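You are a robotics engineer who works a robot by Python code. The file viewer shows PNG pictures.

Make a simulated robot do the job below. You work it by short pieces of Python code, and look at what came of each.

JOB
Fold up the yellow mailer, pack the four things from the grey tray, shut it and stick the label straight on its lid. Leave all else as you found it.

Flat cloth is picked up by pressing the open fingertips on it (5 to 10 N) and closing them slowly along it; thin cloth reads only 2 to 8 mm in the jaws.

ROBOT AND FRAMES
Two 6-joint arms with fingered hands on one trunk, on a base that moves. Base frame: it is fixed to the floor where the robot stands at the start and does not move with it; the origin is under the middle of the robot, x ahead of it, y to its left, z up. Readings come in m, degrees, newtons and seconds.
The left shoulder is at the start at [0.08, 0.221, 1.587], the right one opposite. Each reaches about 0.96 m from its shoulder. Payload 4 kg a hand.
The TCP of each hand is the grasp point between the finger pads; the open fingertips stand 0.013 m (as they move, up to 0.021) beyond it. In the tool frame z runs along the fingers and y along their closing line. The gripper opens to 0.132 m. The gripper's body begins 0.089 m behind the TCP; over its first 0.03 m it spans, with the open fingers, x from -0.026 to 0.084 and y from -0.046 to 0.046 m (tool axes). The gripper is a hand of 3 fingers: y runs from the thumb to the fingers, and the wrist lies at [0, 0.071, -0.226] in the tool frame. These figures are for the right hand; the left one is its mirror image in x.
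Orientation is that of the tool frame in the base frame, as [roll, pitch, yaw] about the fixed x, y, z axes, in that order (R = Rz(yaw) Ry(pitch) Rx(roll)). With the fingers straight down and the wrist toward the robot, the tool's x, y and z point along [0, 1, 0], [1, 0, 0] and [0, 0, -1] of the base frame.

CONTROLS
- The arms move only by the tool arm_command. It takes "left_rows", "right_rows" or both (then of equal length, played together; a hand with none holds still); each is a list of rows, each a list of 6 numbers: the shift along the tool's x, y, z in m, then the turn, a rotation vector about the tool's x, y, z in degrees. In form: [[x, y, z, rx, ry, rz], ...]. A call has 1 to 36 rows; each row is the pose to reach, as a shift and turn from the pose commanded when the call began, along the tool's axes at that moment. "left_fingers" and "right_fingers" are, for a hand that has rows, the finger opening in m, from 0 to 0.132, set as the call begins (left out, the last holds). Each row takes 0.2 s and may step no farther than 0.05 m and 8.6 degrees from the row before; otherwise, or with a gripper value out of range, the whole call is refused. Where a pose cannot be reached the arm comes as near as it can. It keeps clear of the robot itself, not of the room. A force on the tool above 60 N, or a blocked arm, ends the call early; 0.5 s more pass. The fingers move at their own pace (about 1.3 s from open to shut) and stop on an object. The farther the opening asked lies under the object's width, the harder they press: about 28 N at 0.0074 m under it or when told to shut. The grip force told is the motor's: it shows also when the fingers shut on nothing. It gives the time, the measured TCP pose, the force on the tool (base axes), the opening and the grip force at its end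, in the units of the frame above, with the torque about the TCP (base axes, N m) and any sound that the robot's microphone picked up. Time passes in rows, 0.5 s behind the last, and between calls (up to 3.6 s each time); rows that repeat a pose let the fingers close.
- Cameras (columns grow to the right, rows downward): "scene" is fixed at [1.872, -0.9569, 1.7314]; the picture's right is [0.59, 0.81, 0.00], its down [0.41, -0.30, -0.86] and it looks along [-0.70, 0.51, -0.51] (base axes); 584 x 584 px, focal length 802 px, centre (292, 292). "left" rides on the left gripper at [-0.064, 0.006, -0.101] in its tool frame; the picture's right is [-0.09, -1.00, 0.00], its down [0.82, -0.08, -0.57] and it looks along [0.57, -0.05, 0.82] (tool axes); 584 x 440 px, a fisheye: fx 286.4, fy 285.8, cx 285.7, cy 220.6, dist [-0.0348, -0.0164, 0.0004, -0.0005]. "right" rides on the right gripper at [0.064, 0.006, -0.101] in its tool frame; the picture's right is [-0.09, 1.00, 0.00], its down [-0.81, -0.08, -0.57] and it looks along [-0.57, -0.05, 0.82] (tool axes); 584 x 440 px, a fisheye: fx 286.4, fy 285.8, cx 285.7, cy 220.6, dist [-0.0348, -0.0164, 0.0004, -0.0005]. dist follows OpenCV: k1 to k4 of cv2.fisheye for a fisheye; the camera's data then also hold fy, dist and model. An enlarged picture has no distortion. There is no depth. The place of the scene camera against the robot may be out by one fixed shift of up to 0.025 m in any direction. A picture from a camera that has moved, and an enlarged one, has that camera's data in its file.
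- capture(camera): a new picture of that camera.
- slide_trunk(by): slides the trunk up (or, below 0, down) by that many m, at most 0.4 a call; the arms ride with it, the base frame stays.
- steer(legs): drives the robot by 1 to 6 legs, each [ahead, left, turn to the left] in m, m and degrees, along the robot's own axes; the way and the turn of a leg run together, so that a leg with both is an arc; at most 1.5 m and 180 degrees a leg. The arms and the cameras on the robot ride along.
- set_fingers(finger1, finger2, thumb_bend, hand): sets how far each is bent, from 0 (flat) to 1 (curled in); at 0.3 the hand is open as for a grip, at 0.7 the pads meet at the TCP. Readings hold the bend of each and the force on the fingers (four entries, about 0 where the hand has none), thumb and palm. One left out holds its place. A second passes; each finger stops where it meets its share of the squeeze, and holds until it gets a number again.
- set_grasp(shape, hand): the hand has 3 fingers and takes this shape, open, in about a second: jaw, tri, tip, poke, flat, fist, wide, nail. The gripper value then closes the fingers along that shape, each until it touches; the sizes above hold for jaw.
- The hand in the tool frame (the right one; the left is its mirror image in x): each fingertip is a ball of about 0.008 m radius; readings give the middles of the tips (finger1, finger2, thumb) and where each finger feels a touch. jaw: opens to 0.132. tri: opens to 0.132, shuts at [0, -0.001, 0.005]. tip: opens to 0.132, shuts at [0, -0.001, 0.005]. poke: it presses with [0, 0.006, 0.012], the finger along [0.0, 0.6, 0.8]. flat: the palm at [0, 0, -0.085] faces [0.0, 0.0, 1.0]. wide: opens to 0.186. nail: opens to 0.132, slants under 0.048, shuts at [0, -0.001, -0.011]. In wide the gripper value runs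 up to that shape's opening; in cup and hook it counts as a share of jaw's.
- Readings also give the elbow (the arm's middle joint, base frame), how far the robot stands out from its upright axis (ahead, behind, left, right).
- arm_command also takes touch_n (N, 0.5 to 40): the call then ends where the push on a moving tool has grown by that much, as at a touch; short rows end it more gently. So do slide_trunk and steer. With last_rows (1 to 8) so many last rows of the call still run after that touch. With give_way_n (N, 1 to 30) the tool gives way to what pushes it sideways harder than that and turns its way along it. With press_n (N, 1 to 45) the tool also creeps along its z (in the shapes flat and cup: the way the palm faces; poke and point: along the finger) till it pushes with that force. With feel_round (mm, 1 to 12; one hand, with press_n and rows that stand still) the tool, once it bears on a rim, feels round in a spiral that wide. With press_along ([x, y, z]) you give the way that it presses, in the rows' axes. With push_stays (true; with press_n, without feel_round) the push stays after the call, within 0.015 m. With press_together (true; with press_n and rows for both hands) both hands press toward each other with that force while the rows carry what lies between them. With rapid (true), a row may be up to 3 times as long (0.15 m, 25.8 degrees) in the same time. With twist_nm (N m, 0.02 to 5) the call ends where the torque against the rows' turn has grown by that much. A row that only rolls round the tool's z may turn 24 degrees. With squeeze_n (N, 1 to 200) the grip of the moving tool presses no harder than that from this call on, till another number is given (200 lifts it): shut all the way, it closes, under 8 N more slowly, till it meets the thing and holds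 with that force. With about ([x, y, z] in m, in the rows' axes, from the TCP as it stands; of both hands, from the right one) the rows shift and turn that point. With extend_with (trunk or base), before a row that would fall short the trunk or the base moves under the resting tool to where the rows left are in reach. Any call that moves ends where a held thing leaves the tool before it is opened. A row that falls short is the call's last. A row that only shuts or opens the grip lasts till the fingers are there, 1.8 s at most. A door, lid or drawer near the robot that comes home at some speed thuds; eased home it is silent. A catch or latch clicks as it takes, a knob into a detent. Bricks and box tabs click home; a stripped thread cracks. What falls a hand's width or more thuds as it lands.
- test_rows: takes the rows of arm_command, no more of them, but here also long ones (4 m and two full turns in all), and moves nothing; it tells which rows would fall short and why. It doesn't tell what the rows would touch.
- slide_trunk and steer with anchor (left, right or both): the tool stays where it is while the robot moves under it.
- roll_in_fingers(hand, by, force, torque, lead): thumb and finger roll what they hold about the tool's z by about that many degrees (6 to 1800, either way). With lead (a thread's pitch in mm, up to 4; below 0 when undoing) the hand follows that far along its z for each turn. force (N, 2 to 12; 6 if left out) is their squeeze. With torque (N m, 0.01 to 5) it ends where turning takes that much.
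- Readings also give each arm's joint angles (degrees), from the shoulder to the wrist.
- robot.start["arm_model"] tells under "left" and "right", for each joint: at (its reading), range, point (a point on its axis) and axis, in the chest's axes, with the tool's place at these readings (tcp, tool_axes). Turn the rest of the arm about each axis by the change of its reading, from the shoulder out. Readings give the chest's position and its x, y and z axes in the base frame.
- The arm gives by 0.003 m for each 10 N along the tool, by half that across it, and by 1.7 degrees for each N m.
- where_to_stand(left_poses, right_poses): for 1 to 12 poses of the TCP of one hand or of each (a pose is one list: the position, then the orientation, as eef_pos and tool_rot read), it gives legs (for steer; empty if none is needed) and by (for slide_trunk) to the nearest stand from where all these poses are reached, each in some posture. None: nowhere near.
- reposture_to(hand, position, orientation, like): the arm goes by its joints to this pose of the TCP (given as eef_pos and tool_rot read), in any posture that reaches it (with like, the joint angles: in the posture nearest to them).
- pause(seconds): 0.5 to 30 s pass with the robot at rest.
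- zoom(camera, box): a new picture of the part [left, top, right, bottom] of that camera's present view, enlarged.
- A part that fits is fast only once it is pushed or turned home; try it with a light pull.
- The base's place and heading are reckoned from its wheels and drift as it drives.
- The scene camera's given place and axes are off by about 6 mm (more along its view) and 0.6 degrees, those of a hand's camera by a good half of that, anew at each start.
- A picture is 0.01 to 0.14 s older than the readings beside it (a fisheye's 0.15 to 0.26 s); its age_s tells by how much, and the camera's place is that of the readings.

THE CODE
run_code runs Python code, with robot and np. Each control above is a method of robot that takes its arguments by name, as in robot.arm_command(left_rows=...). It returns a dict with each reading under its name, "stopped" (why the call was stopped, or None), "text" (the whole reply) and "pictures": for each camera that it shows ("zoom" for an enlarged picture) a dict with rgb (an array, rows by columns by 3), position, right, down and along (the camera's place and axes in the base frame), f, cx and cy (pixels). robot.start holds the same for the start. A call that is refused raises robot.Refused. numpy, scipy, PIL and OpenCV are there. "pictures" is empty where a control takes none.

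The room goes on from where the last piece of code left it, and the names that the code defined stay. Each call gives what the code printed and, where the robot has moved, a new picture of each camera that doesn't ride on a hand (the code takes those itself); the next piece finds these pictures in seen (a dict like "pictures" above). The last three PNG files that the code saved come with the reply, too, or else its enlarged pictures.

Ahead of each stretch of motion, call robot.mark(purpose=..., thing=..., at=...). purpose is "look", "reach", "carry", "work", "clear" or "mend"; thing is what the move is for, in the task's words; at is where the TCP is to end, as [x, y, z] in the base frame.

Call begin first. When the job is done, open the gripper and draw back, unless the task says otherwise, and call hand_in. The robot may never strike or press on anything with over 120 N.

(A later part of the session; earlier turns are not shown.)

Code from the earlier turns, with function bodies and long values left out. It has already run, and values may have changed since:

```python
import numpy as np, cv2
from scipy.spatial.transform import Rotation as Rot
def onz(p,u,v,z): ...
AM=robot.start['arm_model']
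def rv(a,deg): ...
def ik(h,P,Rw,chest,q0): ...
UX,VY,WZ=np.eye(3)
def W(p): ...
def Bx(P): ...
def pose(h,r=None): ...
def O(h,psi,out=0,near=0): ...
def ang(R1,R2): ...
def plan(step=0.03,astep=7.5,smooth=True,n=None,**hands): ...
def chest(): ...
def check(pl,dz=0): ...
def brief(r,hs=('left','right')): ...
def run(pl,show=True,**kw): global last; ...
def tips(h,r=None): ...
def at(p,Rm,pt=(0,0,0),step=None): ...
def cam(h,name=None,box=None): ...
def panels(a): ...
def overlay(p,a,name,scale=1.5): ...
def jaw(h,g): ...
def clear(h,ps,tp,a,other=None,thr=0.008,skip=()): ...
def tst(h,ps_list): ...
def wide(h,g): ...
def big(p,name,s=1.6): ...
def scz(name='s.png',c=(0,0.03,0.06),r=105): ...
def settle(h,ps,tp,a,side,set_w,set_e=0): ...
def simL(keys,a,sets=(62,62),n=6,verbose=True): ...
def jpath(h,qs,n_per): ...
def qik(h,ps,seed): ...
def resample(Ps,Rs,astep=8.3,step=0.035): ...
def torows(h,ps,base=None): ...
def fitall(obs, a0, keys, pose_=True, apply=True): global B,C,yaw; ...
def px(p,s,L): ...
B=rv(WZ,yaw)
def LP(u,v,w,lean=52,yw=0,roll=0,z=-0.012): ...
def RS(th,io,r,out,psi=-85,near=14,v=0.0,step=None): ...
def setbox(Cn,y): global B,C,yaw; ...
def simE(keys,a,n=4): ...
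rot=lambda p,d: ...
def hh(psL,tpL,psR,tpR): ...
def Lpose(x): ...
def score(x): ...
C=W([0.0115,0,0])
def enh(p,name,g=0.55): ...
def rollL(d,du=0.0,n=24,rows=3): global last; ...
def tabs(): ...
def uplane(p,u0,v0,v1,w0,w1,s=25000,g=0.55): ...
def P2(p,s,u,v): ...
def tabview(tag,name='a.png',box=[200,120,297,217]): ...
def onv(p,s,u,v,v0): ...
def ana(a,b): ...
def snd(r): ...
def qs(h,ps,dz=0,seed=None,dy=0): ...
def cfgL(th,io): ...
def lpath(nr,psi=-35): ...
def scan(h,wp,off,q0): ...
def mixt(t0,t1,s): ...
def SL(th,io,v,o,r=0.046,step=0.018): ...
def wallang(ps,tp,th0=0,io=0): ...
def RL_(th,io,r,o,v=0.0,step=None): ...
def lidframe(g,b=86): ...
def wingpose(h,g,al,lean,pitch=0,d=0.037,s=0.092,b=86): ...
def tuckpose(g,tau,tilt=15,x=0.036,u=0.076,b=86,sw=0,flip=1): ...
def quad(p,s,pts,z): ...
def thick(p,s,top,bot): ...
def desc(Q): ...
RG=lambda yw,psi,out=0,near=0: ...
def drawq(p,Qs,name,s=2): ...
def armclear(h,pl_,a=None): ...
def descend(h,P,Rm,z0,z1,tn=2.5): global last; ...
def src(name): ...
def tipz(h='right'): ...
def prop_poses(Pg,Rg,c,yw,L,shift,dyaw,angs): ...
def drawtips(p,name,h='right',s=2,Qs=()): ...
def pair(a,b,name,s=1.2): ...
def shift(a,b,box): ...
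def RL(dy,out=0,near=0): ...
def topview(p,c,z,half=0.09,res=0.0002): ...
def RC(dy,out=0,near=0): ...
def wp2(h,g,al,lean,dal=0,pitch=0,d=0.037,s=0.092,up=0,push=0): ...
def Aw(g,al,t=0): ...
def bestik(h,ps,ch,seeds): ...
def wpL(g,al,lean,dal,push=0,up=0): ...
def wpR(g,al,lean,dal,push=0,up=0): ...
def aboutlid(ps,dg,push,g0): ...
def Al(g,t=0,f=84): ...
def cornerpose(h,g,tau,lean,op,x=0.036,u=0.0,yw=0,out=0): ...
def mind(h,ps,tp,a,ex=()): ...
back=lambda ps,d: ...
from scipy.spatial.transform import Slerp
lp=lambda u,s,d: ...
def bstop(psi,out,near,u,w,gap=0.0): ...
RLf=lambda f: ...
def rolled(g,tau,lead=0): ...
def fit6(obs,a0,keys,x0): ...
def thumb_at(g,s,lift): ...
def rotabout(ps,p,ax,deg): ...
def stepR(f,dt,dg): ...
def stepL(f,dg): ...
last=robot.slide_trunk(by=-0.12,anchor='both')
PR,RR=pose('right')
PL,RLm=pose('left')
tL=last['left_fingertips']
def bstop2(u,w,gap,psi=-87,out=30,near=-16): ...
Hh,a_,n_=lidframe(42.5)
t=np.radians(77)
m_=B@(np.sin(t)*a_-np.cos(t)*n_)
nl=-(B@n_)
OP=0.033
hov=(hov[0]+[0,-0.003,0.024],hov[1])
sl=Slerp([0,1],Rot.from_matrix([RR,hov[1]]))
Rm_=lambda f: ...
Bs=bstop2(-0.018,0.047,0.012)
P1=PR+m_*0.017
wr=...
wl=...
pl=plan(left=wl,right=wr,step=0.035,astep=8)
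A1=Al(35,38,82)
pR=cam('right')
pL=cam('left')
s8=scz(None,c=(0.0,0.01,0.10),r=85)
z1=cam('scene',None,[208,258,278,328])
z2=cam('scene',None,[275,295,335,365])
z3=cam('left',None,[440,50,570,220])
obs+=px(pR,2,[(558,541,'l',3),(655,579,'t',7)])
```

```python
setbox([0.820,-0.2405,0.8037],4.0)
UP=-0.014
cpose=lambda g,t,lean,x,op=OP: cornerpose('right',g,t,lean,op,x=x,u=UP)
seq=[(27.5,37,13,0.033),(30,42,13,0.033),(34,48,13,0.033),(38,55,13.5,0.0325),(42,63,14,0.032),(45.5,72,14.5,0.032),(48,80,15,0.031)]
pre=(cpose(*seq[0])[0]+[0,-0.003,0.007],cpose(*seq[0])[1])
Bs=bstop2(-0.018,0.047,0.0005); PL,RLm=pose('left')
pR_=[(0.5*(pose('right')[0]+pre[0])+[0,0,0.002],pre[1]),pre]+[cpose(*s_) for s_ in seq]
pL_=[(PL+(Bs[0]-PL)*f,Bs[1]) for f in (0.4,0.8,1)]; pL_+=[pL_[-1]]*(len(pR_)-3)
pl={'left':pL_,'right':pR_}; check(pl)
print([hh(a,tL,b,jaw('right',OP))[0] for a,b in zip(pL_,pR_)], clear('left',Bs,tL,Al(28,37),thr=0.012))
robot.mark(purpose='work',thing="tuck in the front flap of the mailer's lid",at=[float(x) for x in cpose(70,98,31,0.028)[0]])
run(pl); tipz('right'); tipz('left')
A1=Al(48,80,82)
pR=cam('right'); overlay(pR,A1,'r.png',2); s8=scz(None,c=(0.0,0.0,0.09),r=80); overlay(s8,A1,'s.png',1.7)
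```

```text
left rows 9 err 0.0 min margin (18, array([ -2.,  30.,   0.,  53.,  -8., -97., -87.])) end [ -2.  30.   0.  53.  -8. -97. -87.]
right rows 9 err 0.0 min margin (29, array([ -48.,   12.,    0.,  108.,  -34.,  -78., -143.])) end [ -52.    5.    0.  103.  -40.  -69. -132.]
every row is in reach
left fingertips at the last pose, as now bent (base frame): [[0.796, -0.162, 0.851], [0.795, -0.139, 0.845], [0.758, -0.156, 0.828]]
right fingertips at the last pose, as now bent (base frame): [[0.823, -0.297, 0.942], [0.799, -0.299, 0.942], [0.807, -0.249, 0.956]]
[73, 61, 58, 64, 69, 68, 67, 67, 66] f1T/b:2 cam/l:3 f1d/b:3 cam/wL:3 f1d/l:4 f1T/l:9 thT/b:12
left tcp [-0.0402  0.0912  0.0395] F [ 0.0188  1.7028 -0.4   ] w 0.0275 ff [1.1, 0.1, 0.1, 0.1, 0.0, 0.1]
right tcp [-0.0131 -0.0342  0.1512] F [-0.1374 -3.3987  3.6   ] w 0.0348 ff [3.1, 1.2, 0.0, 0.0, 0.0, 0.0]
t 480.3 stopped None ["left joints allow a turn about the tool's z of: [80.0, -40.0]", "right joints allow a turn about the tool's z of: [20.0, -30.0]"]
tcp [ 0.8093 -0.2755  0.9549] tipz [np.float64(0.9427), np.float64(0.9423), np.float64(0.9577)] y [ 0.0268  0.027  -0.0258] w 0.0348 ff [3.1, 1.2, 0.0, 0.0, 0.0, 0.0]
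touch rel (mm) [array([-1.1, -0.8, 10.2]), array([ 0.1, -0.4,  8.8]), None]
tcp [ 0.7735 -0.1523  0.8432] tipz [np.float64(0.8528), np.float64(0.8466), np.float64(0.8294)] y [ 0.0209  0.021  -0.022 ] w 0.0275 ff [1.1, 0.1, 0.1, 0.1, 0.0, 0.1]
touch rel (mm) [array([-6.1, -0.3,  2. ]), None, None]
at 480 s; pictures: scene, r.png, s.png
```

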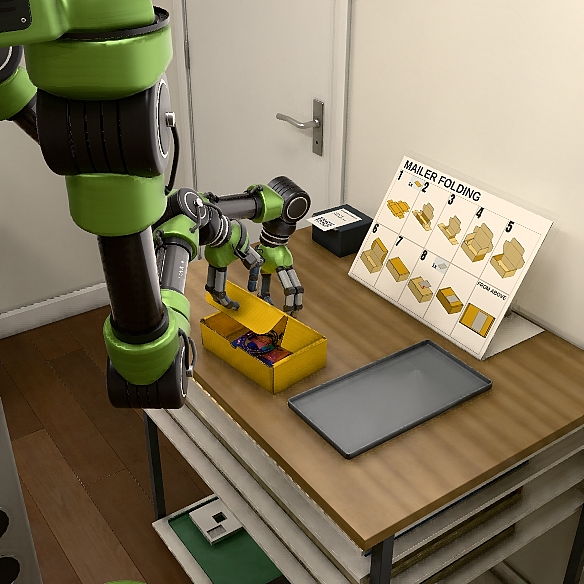

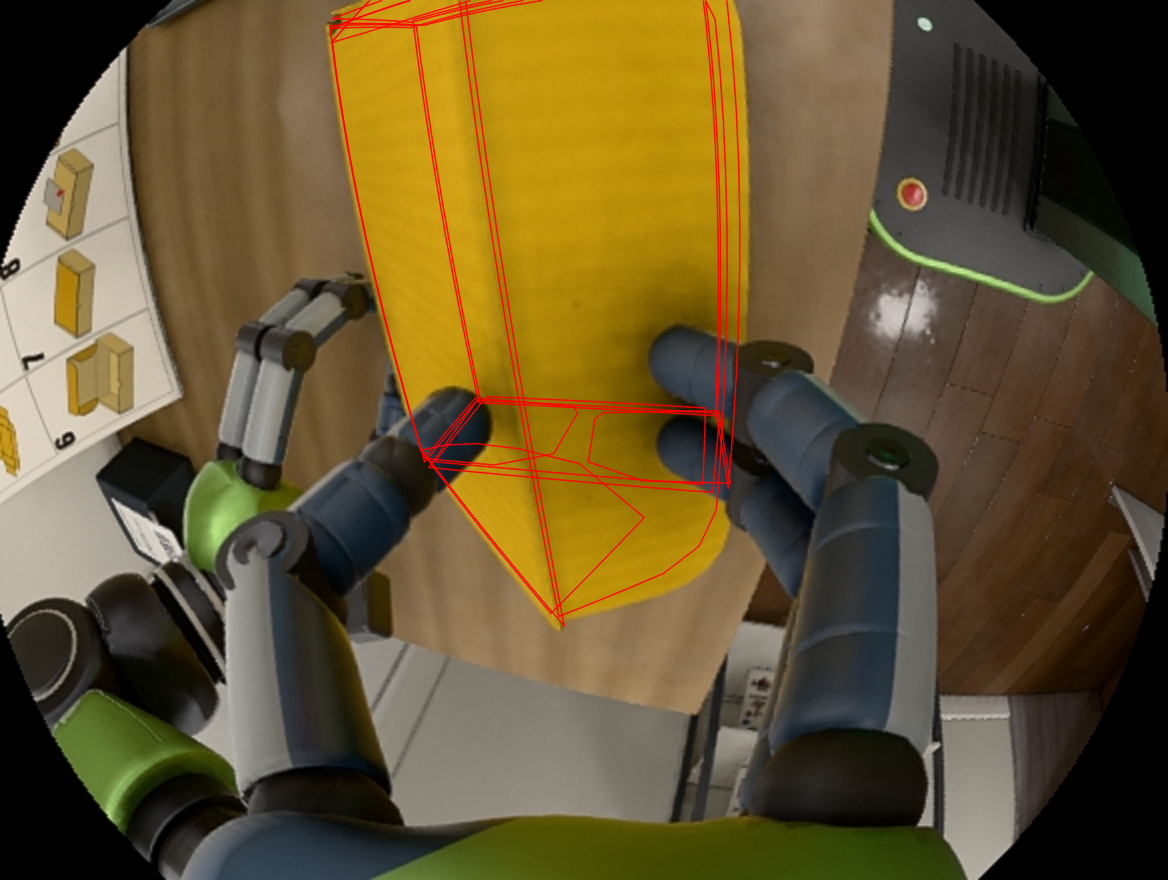

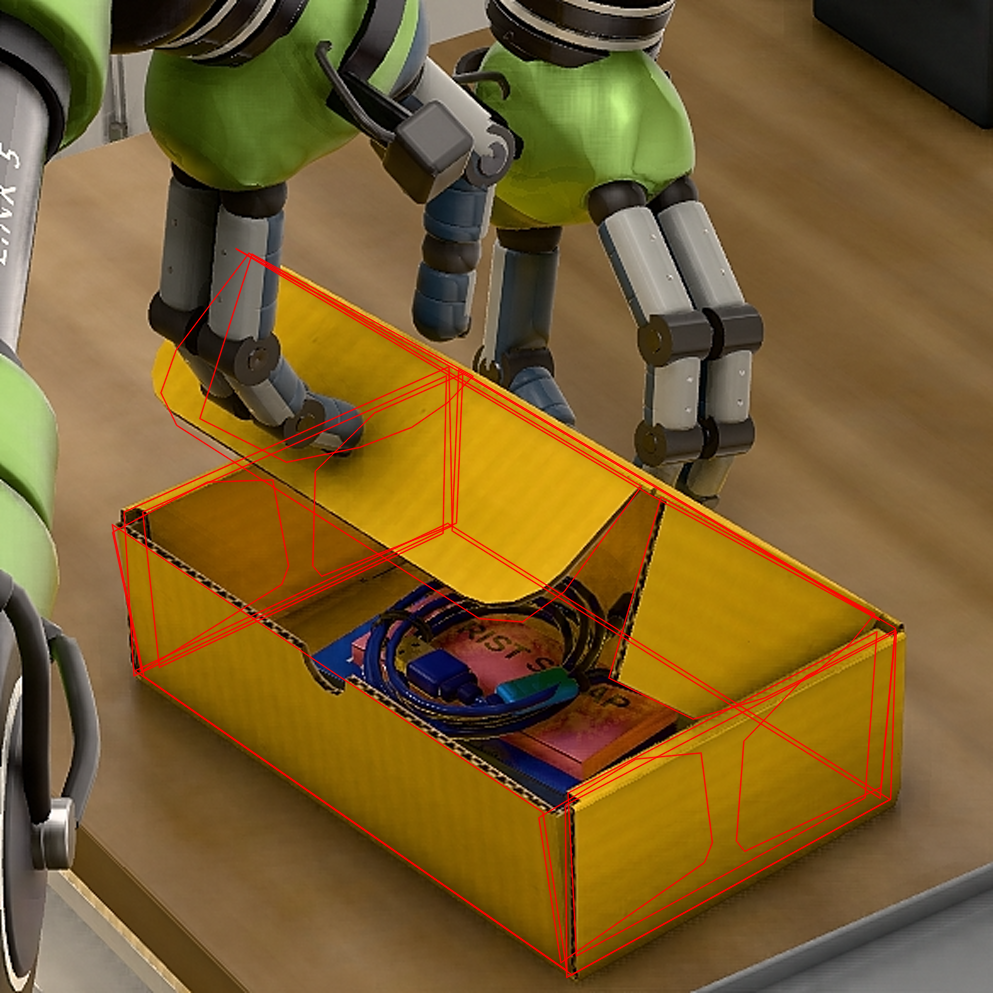

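```python
def cp2(g,tau,lean,x,off,op=OP):
    Hh,a_,n_=lidframe(g); t=np.radians(tau); e=np.cos(t)*a_+np.sin(t)*n_; m=np.sin(t)*a_-np.cos(t)*n_
    return at(Hh+0.131*a_+x*e+off*m+[UP,0,0],O('right',0,0,lean),[0,op/2+0.008,0.005])
seq=[(49.5,82,15,0.033,0.0075),(51,89,15,0.032,0.006),(53,95,15.5,0.031,0.005),(55.5,99,16,0.030,0.0045),(58,100,17.5,0.030,0.0045)]
pR_=[cp2(*s_) for s_ in seq]
print([clear('right',ps,jaw('right',OP),Al(s_[0],s_[1],82),thr=0.01,skip=('f1T','f2T')) for ps,s_ in zip(pR_,seq)],[hh(pose('left'),tL,b,jaw('right',OP))[0] for b in pR_])
run({'right':pR_}); brief(last,['left']); tipz('right'); print(tips('right'))
A1=Al(58,100,82)
pR=cam('right'); overlay(pR,A1,'r.png',2); s8=scz(None,c=(0.0,-0.01,0.08),r=75); overlay(s8,A1,'s.png',1.7)
```

```text
['thT/l:3 f1d/t:9 f2d/t:9 thT/t:9', 'thT/l:2 f1d/t:8 f2d/t:8', 'thT/l:1 f2d/t:7 f1d/t:7', 'thT/l:1 f2d/t:6 f1d/t:6', 'thT/l:1 f1d/t:6 f2d/t:6 thd/l:10'] [67, 64, 62, 60, 61]
right tcp [-0.0143 -0.0364  0.1179] F [ 0.4193 -4.0391  3.9   ] w 0.0323 ff [1.7, 3.5, 0.0, 0.0, 1.0, 0.0]
t 481.9 stopped None ["right joints allow a turn about the tool's z of: [20.0, -30.0]"]
left tcp [-0.0403  0.0917  0.0393] F [-0.3962  2.9348 -0.9   ] w 0.0278 ff [2.9, 0.0, 0.0, 0.0, 0.0, 0.0]
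t 481.9 stopped None ["right joints allow a turn about the tool's z of: [20.0, -30.0]"]
tcp [ 0.8083 -0.2778  0.9216] tipz [np.float64(0.9095), np.float64(0.9094), np.float64(0.9256)] y [ 0.0249  0.025  -0.0258] w 0.0323 ff [1.7, 3.5, 0.0, 0.0, 1.0, 0.0]
touch rel (mm) [array([ 0. , -3.1,  6.1]), array([ 1.8, -1.8,  9.2]), array([0.5, 5.8, 5.9])]
[[-0.0023 -0.0586  0.1058]
 [-0.0267 -0.0588  0.1057]
 [-0.0147 -0.0106  0.1219]]
at 482 s; pictures: scene, r.png, s.png
```

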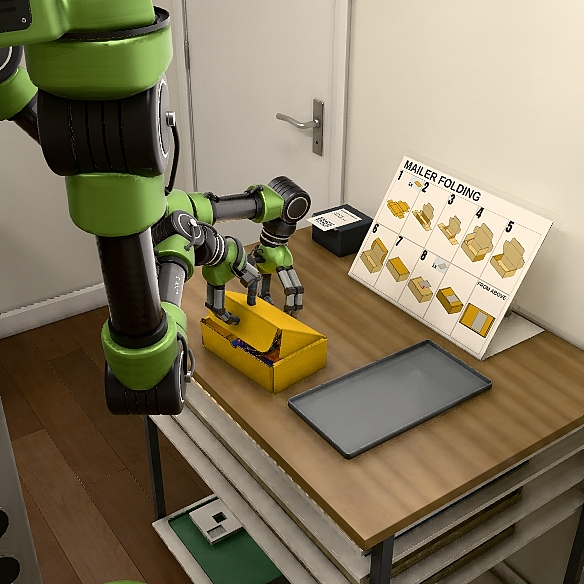

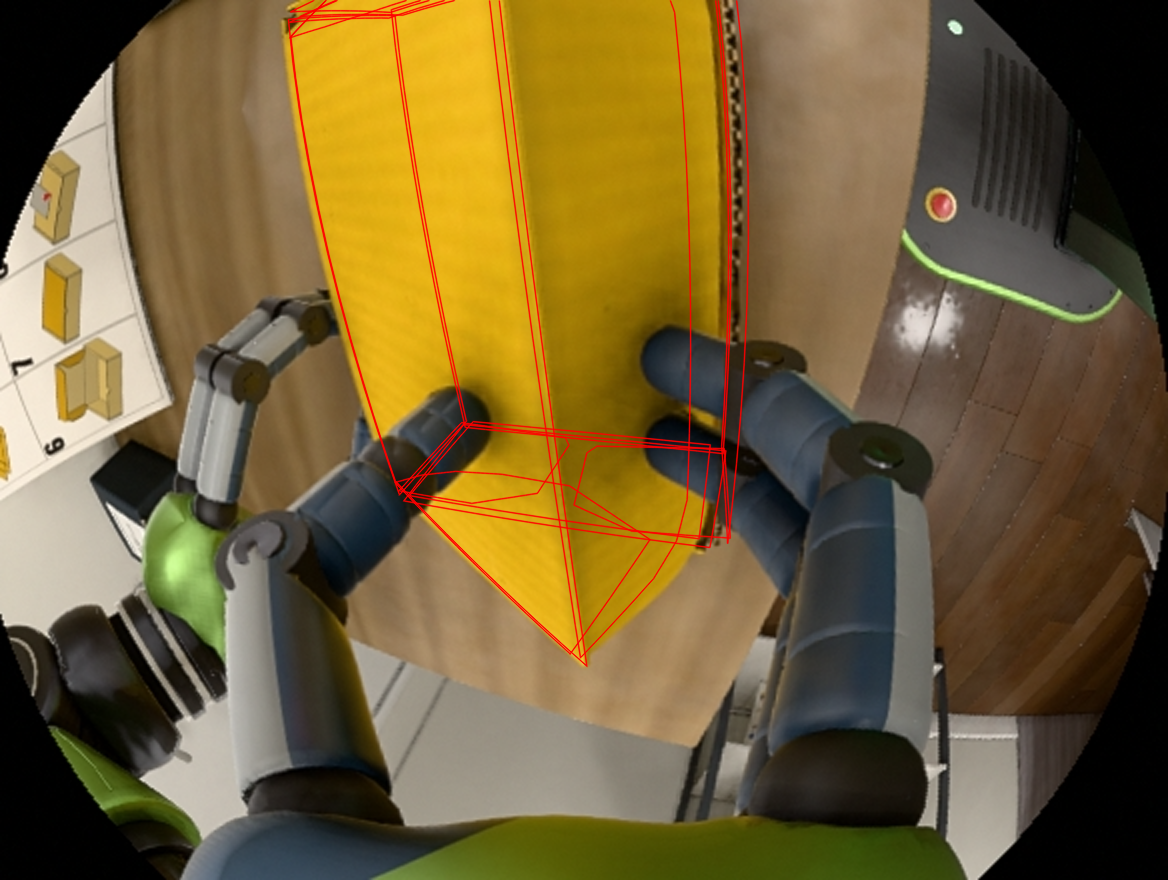

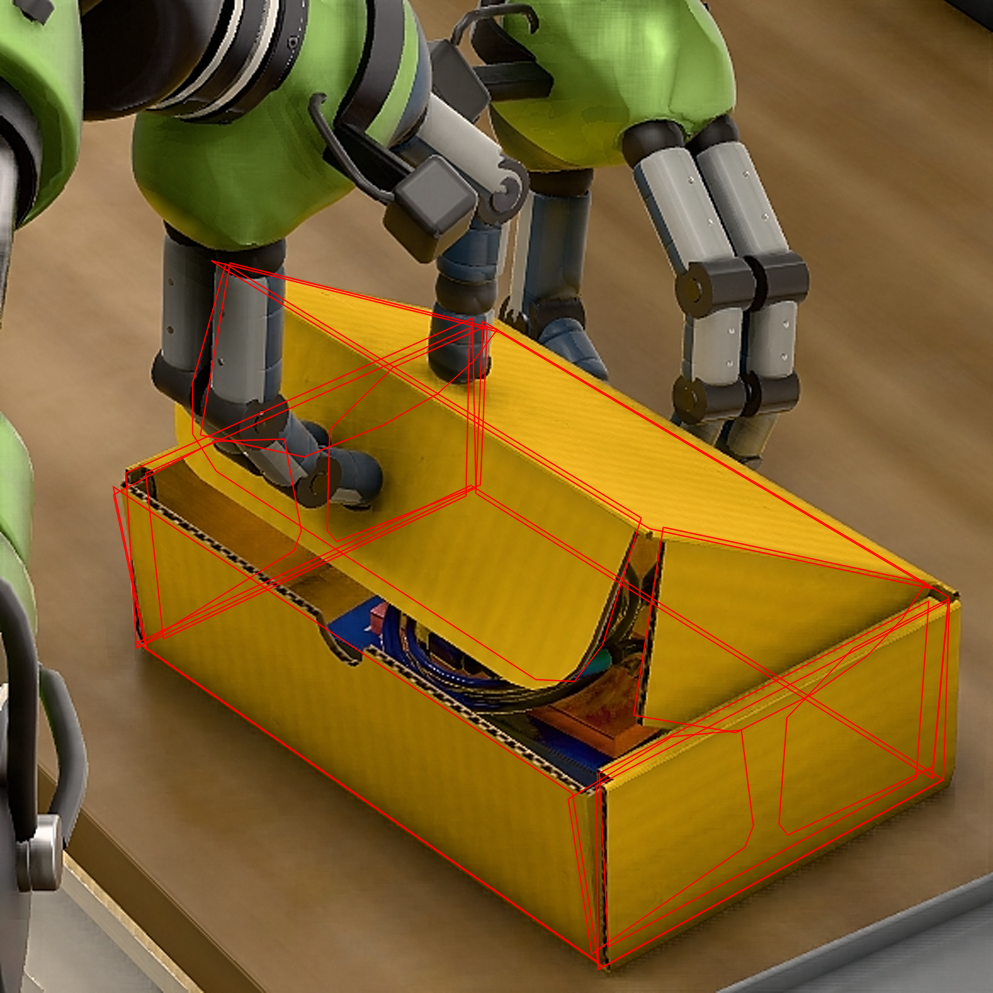

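```python
def pts_res(p,s,L): return px(p,s,L)
obs=px(s8,1.7,[(649,535,'l',2),(637,722,'wR',5),(607,971,None,(0.110,-0.0685,-0.003)),(952,783,None,(0.110,0.0685,-0.003)),(141,648,None,(-0.108,-0.0685,-0.003)),(124,487,'f',3),(603,787,'f',2),(528,687,'t',4),(186,462,'t',5),(924,584,'l',1)])
Ct,Bt,At=fit6(obs,Al(59,92,84),['l','t','f'],[0.822,-0.24,0.804,4,0,0])
Pn=panels(At); print('tip',Pn['t'][4],'wall top',Pn['f'][2],'crease',Pn['l'][2])
# the hand camera: tip edge and wall edge as seen
for nm,uv,w in (('tip',(720,200),Pn['t'][4][2]),('wall',(737,200),0.062)): print(nm,Bx(onz(pR,uv[0]/2,uv[1]/2,C[2]+w)))
print('crease',Bx(onz(pR,525/2,200/2,C[2]+Pn['l'][2][2])))
```

```text
[ 0.8135 -0.2359  0.7999] [4.9 0.9 0.8] {'l': np.float64(62.2), 't': np.float64(90.7), 'f': np.float64(87.1)} [ 0.9  0.3  0.2 -0.8  0.5  2.  -1.7 -1.1 -1.6  0.7  0.8 -2.3 -2.8  0.2 -3.3 -0.6  1.8  3.4  1.7 -0.2]
tip [ 0.073  -0.069   0.0804] wall top [ 0.1055 -0.0695  0.0627] crease [ 0.098  -0.0402  0.1302]
tip [ 0.0242 -0.0688  0.0804]
wall [ 0.0209 -0.0723  0.062 ]
crease [ 0.034  -0.0402  0.1302]
at 482 s; pictures: none, as the robot has not moved
```

```python
seq=[(58.5,100,18,0.030,0.002),(60,100,19.5,0.030,0.0),(63,100,22.5,0.030,-0.0005),(66,100,25.5,0.030,-0.0005),(69,100,28.5,0.0295,0.0)]
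pR_=[cp2(*s_) for s_ in seq]
print([clear('right',ps,jaw('right',OP),Al(s_[0],110,86),thr=0.012,skip=()) for ps,s_ in zip(pR_,seq)][-1])
run({'right':pR_}); brief(last,['left']); tipz('right'); print(tips('right'))
A1=Al(69,100,86)
pR=cam('right'); overlay(pR,A1,'r.png',2); s8=scz(None,c=(0.0,-0.01,0.08),r=75); big(s8,'s.png',1.7)
```

```text
f2T/t:-2 f1T/t:-2 thT/l:2 f2d/t:6 f1d/t:6 thd/l:11
right tcp [-0.0138 -0.0382  0.0975] F [-1.504  -4.3056  2.8   ] w 0.0322 ff [3.4, 1.9, 0.1, 0.0, 2.1, 0.0]
t 483.5 stopped None ["right joints allow a turn about the tool's z of: [30.0, -40.0]"]
left tcp [-0.0404  0.092   0.039 ] F [0.1004 4.3035 0.4   ] w 0.0271 ff [4.1, 0.0, 0.0, 0.0, 0.0, 0.0]
t 483.5 stopped None ["right joints allow a turn about the tool's z of: [30.0, -40.0]"]
tcp [ 0.8089 -0.2796  0.9012] tipz [np.float64(0.8855), np.float64(0.8857), np.float64(0.9101)] y [ 0.0233  0.024  -0.0258] w 0.0322 ff [3.4, 1.9, 0.1, 0.0, 2.1, 0.0]
touch rel (mm) [array([-1.6, -4.1,  3.8]), array([ 0.2, -5.8,  4. ]), array([-0.2,  5.2,  4.5])]
[[-0.0017 -0.0563  0.0818]
 [-0.0261 -0.0571  0.082 ]
 [-0.014  -0.0137  0.1064]]
at 483 s; pictures: scene, r.png, s.png
```

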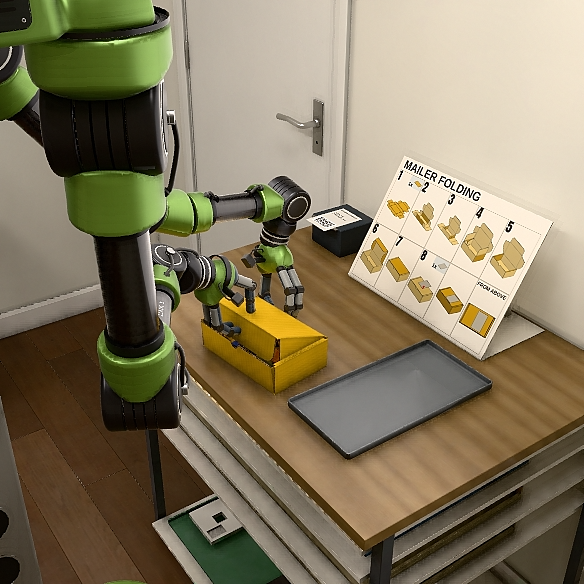

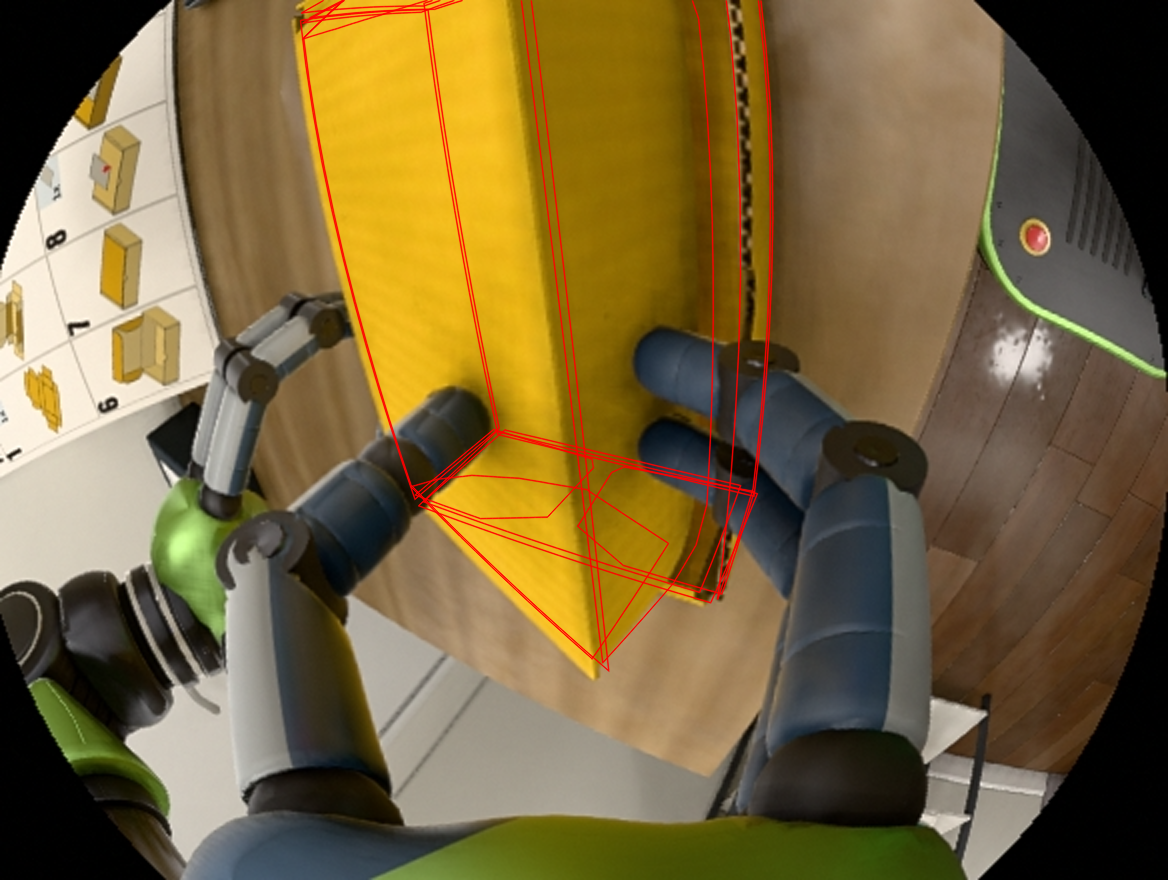

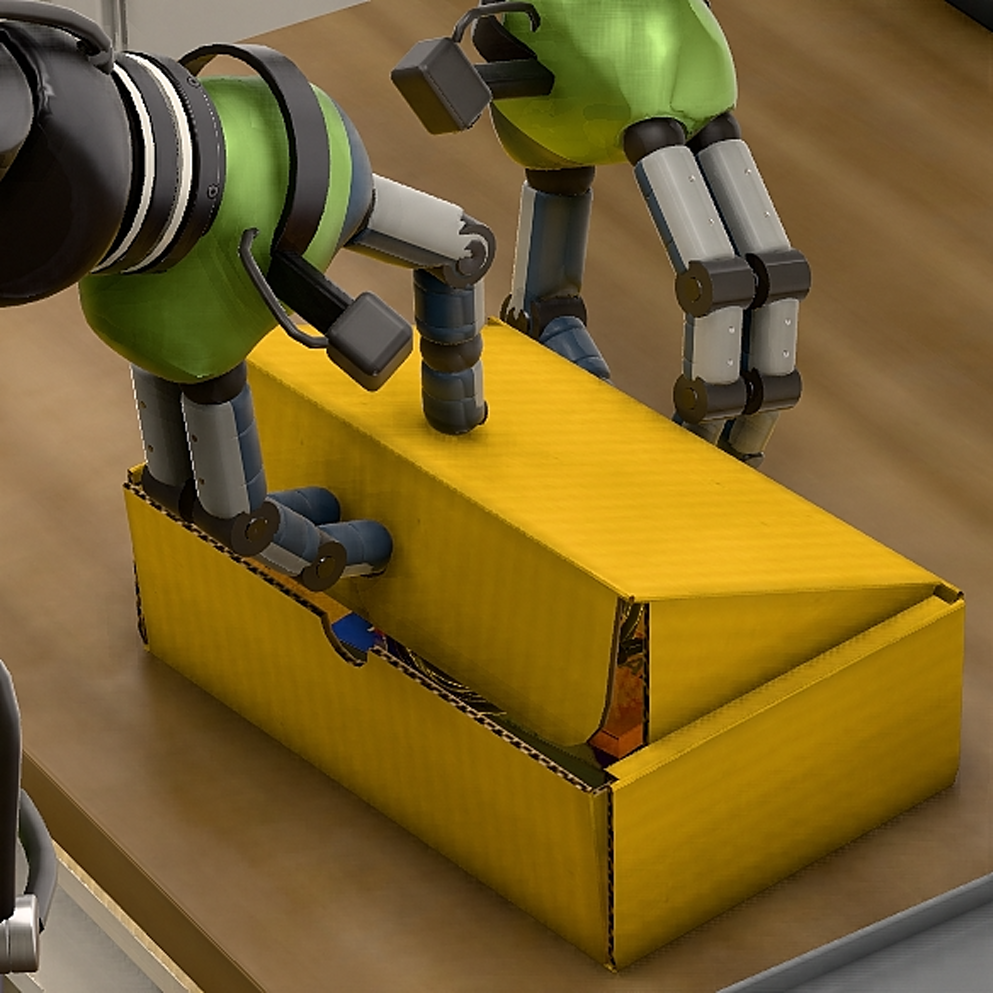

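```python
thR=np.array([0,-0.0258,0.004])
def tpose(g,lean,s,off,u=UP):
    Hh,a_,n_=lidframe(g); return at(Hh+s*a_-off*n_+[u,0,0],O('right',0,0,lean),thR)
seq=[(70,29,0.096,0.0068),(73,26,0.096,0.0068),(76.5,19.5,0.0965,0.007),(80,12,0.097,0.0075),(83.5,4.5,0.098,0.008),(87,-2.5,0.099,0.0085),(89.5,-7,0.099,0.009),(90.5,-8,0.099,0.009)]
pR_=[tpose(*s_) for s_ in seq]; print(tst('right',pR_))
print([clear('right',ps,jaw('right',OP),Al(s_[0],100,86),thr=0.006,skip=('thT',)) for ps,s_ in zip(pR_,seq)],[hh(pose('left'),tL,b,jaw('right',OP))[0] for b in pR_])
robot.mark(purpose='work',thing="press the mailer's lid shut",at=[float(x) for x in pR_[-1][0]])
run({'right':pR_}); brief(last,['left']); tipz('right'); print(tips('right'),snd(last))
pR=cam('right'); big(pR,'r.png',2); s8=scz(None,c=(0.0,-0.01,0.06),r=75); big(s8,'s.png',1.7)
```

```text
every row is in reach
['f2T/t:-5 f1T/t:-5 f2d/t:4 f1d/t:4', 'f2T/t:-2 f1T/t:-2 f1T/f:5 f2T/f:5 f2d/f:6 f1d/f:6', 'f1T/f:3 f2T/f:3 f2T/t:3 f1T/t:3', 'f1T/f:4 f2T/f:4', 'f2T/f:6 f1T/f:6', '', '', ''] [69, 69, 67, 66, 65, 66, 65, 63]
right tcp [-0.0146 -0.0504  0.078 ] F [1.617  0.1877 3.6   ] w 0.0328 ff [0.0, 0.0, 0.0, 0.1, 3.2, 0.1]
t 485.5 stopped None ["right joints allow a turn about the tool's z of: [10.0, -30.0]"]
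left tcp [-0.0398  0.0913  0.0381] F [-0.0788  0.3062  0.2   ] w 0.027 ff [0.1, 0.0, 0.0, 0.0, 0.0, 0.0]
t 485.5 stopped None ["right joints allow a turn about the tool's z of: [10.0, -30.0]"]
tcp [ 0.809  -0.2918  0.8817] tipz [np.float64(0.88), np.float64(0.8802), np.float64(0.8745)] y [ 0.0236  0.024  -0.0258] w 0.0328 ff [0.0, 0.0, 0.0, 0.1, 3.2, 0.1]
touch rel (mm) [None, None, array([-1.6, -2.8, 10.8])]
[[-0.0028 -0.0744  0.0763]
 [-0.0267 -0.0748  0.0765]
 [-0.0148 -0.0253  0.0708]] []
at 485 s; pictures: scene, r.png, s.png
```

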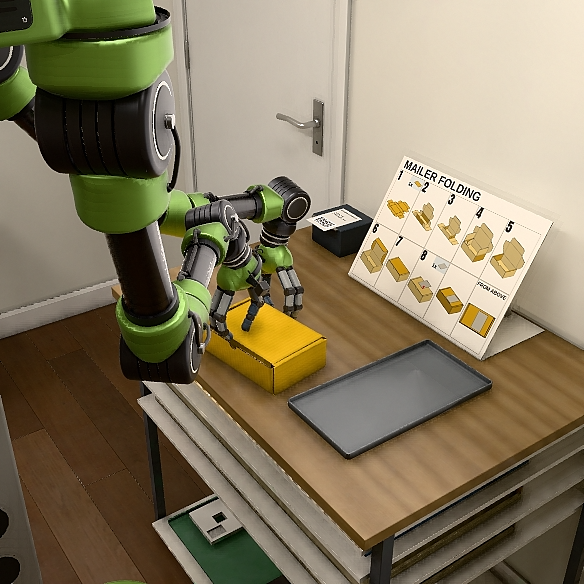

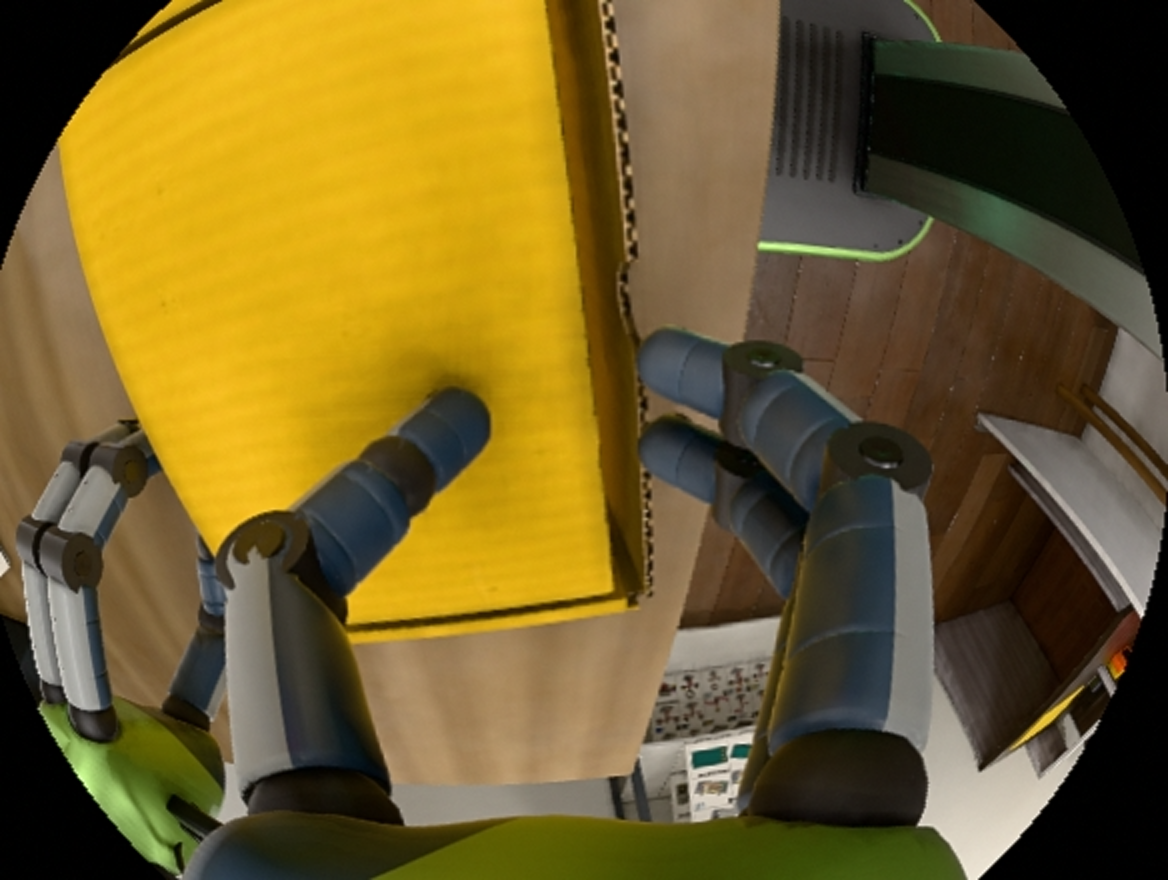

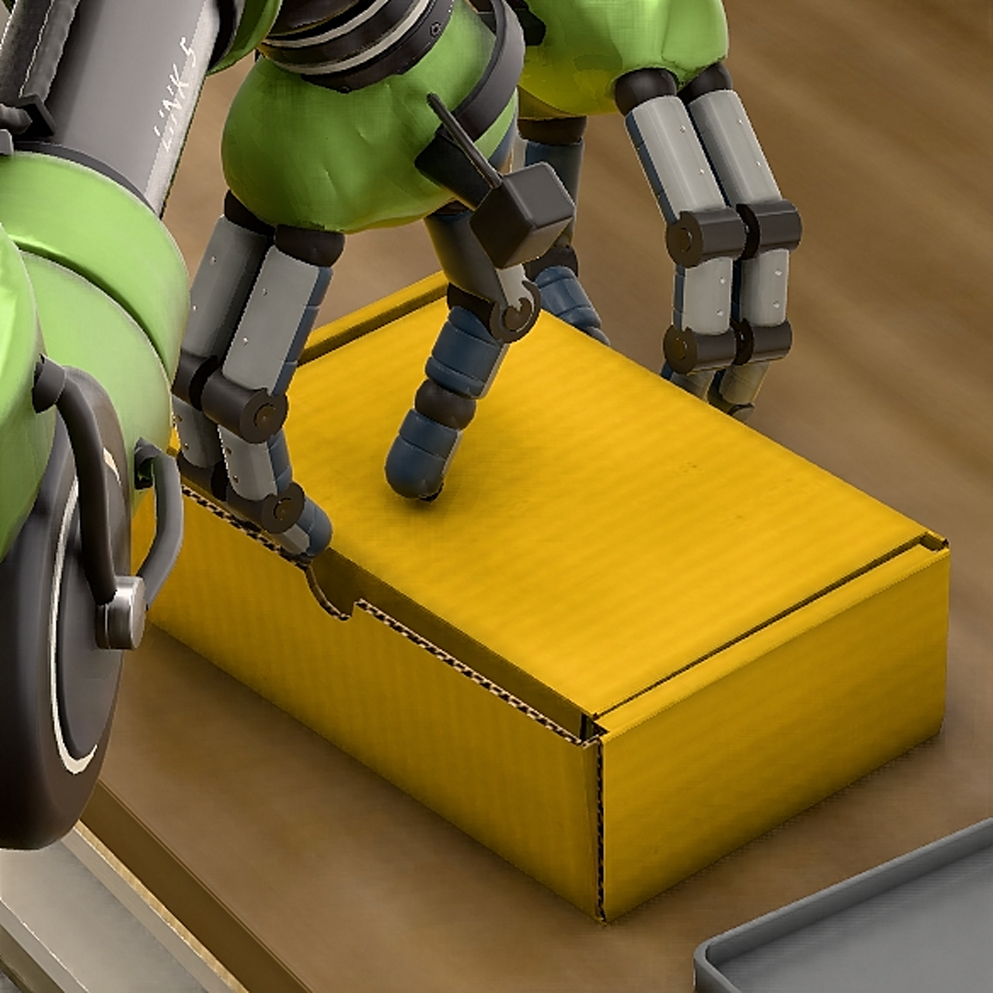

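```python
zl=cam('scene',None,[298,192,382,268]); big(zl,'s.png',1.7)
zc=cam('scene',None,[400,250,510,345]); big(zc,'s2.png',1.7)
print(last['robot x, y, heading'],last['chest position'],last['trunk travel left (down, up)'],last['stands out'])
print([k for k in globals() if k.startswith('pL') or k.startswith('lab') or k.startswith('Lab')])
```

```text
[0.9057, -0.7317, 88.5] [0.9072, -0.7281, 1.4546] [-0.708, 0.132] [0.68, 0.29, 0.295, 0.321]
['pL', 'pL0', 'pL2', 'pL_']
at 485 s; pictures: s.png, s2.png
```

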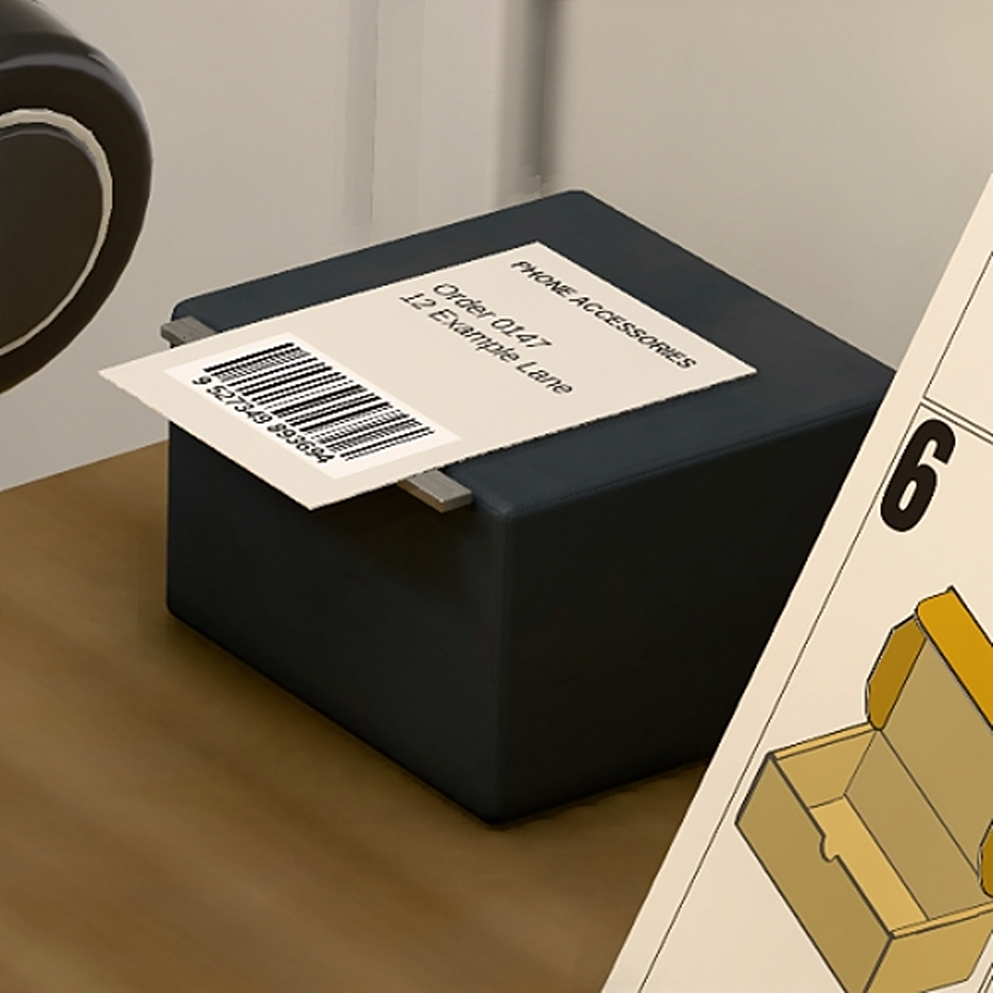

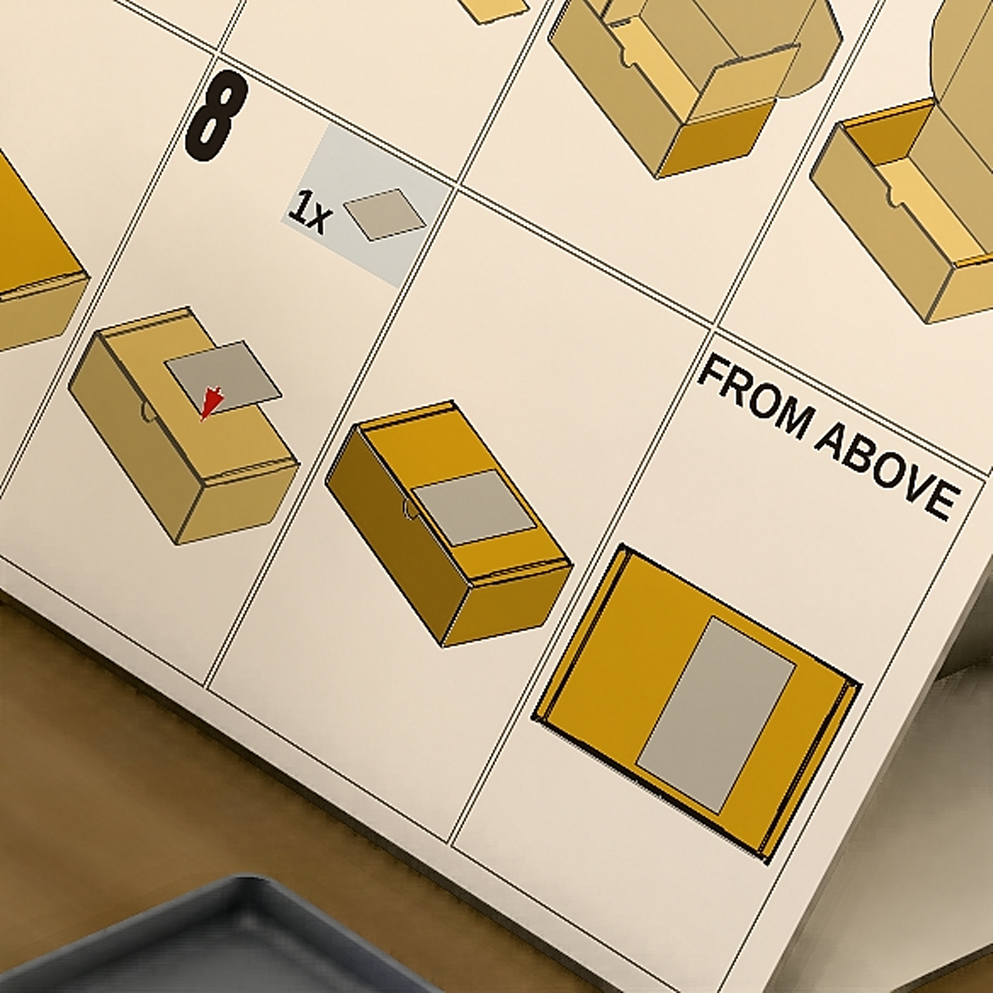

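```python
Hm=cv2.getPerspectiveTransform(np.float32([(621,544),(862,686),(768,864),(531,718)]),np.float32([(-0.111,0.070),(0.111,0.070),(0.111,-0.070),(-0.111,-0.070)]))
lab=cv2.perspectiveTransform(np.float32([[(712,616),(796,665),(719,814),(636,764)]]),Hm)[0]; print('card label',np.round(lab,4),lab.mean(0))
b1=quad(zl,1.7,[(494,825),(167,612)],0.8007); print(b1)
for z in np.arange(0.86,0.90,0.005): print(round(z,3),np.round(quad(zl,1.7,[(512,517),(173,305)],z)[:,:2]-b1[:,:2],4).ravel())
for z in (0.874,0.878,0.882):
    Lq=quad(zl,1.7,[(99,373),(311,510),(756,371),(538,241)],z); print(z,np.round(Lq[:,:2],4).tolist(),desc(Lq), np.round(quad(zl,1.7,[(445,504),(471,493),(160,325)],z-0.001)[:,:2],4).tolist())
```

```text
card label [[-0.0189  0.0589]
 [ 0.0579  0.0593]
 [ 0.0588 -0.0581]
 [-0.0181 -0.0587]] [0.0199 0.0003]
[[0.6002 0.1607 0.8007]
 [0.4831 0.1694 0.8007]]
0.86 [-0.0174  0.0174 -0.0229  0.0192]
0.865 [-0.01    0.0106 -0.0147  0.0123]
0.87 [-0.0025  0.0037 -0.0065  0.0053]
0.875 [ 0.005  -0.0032  0.0016 -0.0016]
0.88 [ 0.0125 -0.01    0.0098 -0.0085]
0.885 [ 0.0199 -0.0169  0.018  -0.0155]
0.89 [ 0.0274 -0.0238  0.0262 -0.0224]
0.895 [ 0.0349 -0.0307  0.0344 -0.0293]
0.9 [ 0.0424 -0.0375  0.0425 -0.0363]
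0.874 [[0.4994, 0.1354], [0.5761, 0.1285], [0.5832, 0.2455], [0.5063, 0.2526]] (array([0.5413, 0.1905, 0.874 ]), np.float64(0.0771), np.float64(0.1173), np.float64(-5.2)) [[0.5893, 0.1534], [0.5887, 0.161], [0.4874, 0.162]]
0.878 [[0.5059, 0.13], [0.5822, 0.1231], [0.5893, 0.2396], [0.5127, 0.2467]] (array([0.5475, 0.1849, 0.878 ]), np.float64(0.0768), np.float64(0.1168), np.float64(-5.2)) [[0.5953, 0.1479], [0.5948, 0.1555], [0.4939, 0.1565]]
0.882 [[0.5124, 0.1246], [0.5883, 0.1178], [0.5954, 0.2337], [0.5191, 0.2408]] (array([0.5538, 0.1792, 0.882 ]), np.float64(0.0764), np.float64(0.1162), np.float64(-5.2)) [[0.6014, 0.1424], [0.6008, 0.15], [0.5005, 0.151]]
at 485 s; pictures: none, as the robot has not moved
```

```python
Hm2=cv2.getPerspectiveTransform(np.float32([(452,402),(572,565),(472,586),(357,425)]),np.float32([(-0.111,0.070),(0.111,0.070),(0.111,-0.070),(-0.111,-0.070)]))
print(np.round(cv2.perspectiveTransform(np.float32([[(499,469),(538,527),(456,546),(413,488)]]),Hm2)[0],4))
print(AM['left']['range'])
def HR(yw,pitch,up=1,roll=0):
    # hand pointing along +y (turned by yw), pitched down; up=1: fingers on top
    z=np.array([0,np.cos(np.radians(pitch)),-np.sin(np.radians(pitch))]); y=up*np.array([0,np.sin(np.radians(pitch)),np.cos(np.radians(pitch))])
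    return rv(WZ,yw)@rv(VY,roll)@np.c_[np.cross(y,z),y,z]
cp,cR=chest()
def allik(h,ps,ch):
    out=[]
    for q5 in (-140,-60,0,60,140):
        for q6 in (-60,40):
            for q7 in (-130,0,130):
                q,e,mg=ik(h,ps[0],ps[1],ch,[0,10,0,70,q5,q6,q7])
                q[4]=(q[4]+180)%360-180; q[6]=(q[6]+180)%360-180; rg=np.array(AM[h]['range']); mg=np.minimum(q-rg[:,0],rg[:,1]-q)[[0,1,3,4,5,6]].min()
                if e<0.002 and mg>-12 and not any(np.abs(q-o[0]).max()<5 for o in out): out.append((np.round(q),round(mg)))
    return [(o[0].astype(int).tolist(),o[1]) for o in out]
Ppick=np.array([0.534,0.146,0.873]); Pplace=W([0.02,-0.04,0.085])
for dz in (0,-0.1):
    ch=(cp+[0,0,dz],cR); print('dz',dz)
    for up in (1,-1):
        for pitch in ((10,25) if up==1 else (30,)): print('  pick up',up,pitch,allik('left',(Ppick,HR(-5.2,pitch,up)),ch))
        for pitch in ((25,45) if up==1 else (55,)): print('  place up',up,pitch,allik('left',(Pplace,HR(4,pitch,up)),ch))
```

```text
[[-0.0187  0.0672]
 [ 0.059   0.0628]
 [ 0.0603 -0.0544]
 [-0.0195 -0.0562]]
[[-107.0, 107.0], [-66.0, 124.0], [0.0, 0.0], [2.0, 147.0], [-164.0, 164.0], [-115.0, 115.0], [-172.0, 172.0]]
dz 0
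  pick up 1 10 []
  pick up 1 25 []
  place up 1 25 [([-39, -19, 0, 109, 162, 72, -132], 2), ([-39, -19, 0, 109, -18, -72, 48], 38)]
  place up 1 45 [([-31, -12, 0, 111, -3, -95, 36], 20)]
  pick up -1 30 []
  place up -1 55 [([-41, -20, 0, 107, -73, -48, -100], 40), ([-41, -20, 0, 107, 107, 48, 80], 40)]
dz -0.1
  pick up 1 10 [([18, 61, 0, -5, 38, -23, -53], -7), ([18, 45, 0, 29, 23, -38, -35], 27), ([18, 45, 0, 29, -157, 38, 145], 7), ([18, 61, 0, -5, -142, 23, 127], -7)]
  pick up 1 25 [([17, 52, 0, 23, -169, 52, 155], -5), ([17, 52, 0, 23, 11, -52, -25], 21), ([17, 63, 0, 1, 13, -41, -29], -1)]
  place up 1 25 [([-39, -19, 0, 125, 163, 88, -137], 1), ([-39, -19, 0, 125, -17, -88, 43], 22)]
  place up 1 45 [([-31, -8, 0, 125, -3, -113, 35], 2)]
  pick up -1 30 []
  place up -1 55 [([-41, -20, 0, 124, -60, -55, -119], 23), ([-41, -20, 0, 124, 120, 55, 61], 23)]
at 485 s; pictures: none, as the robot has not moved
```

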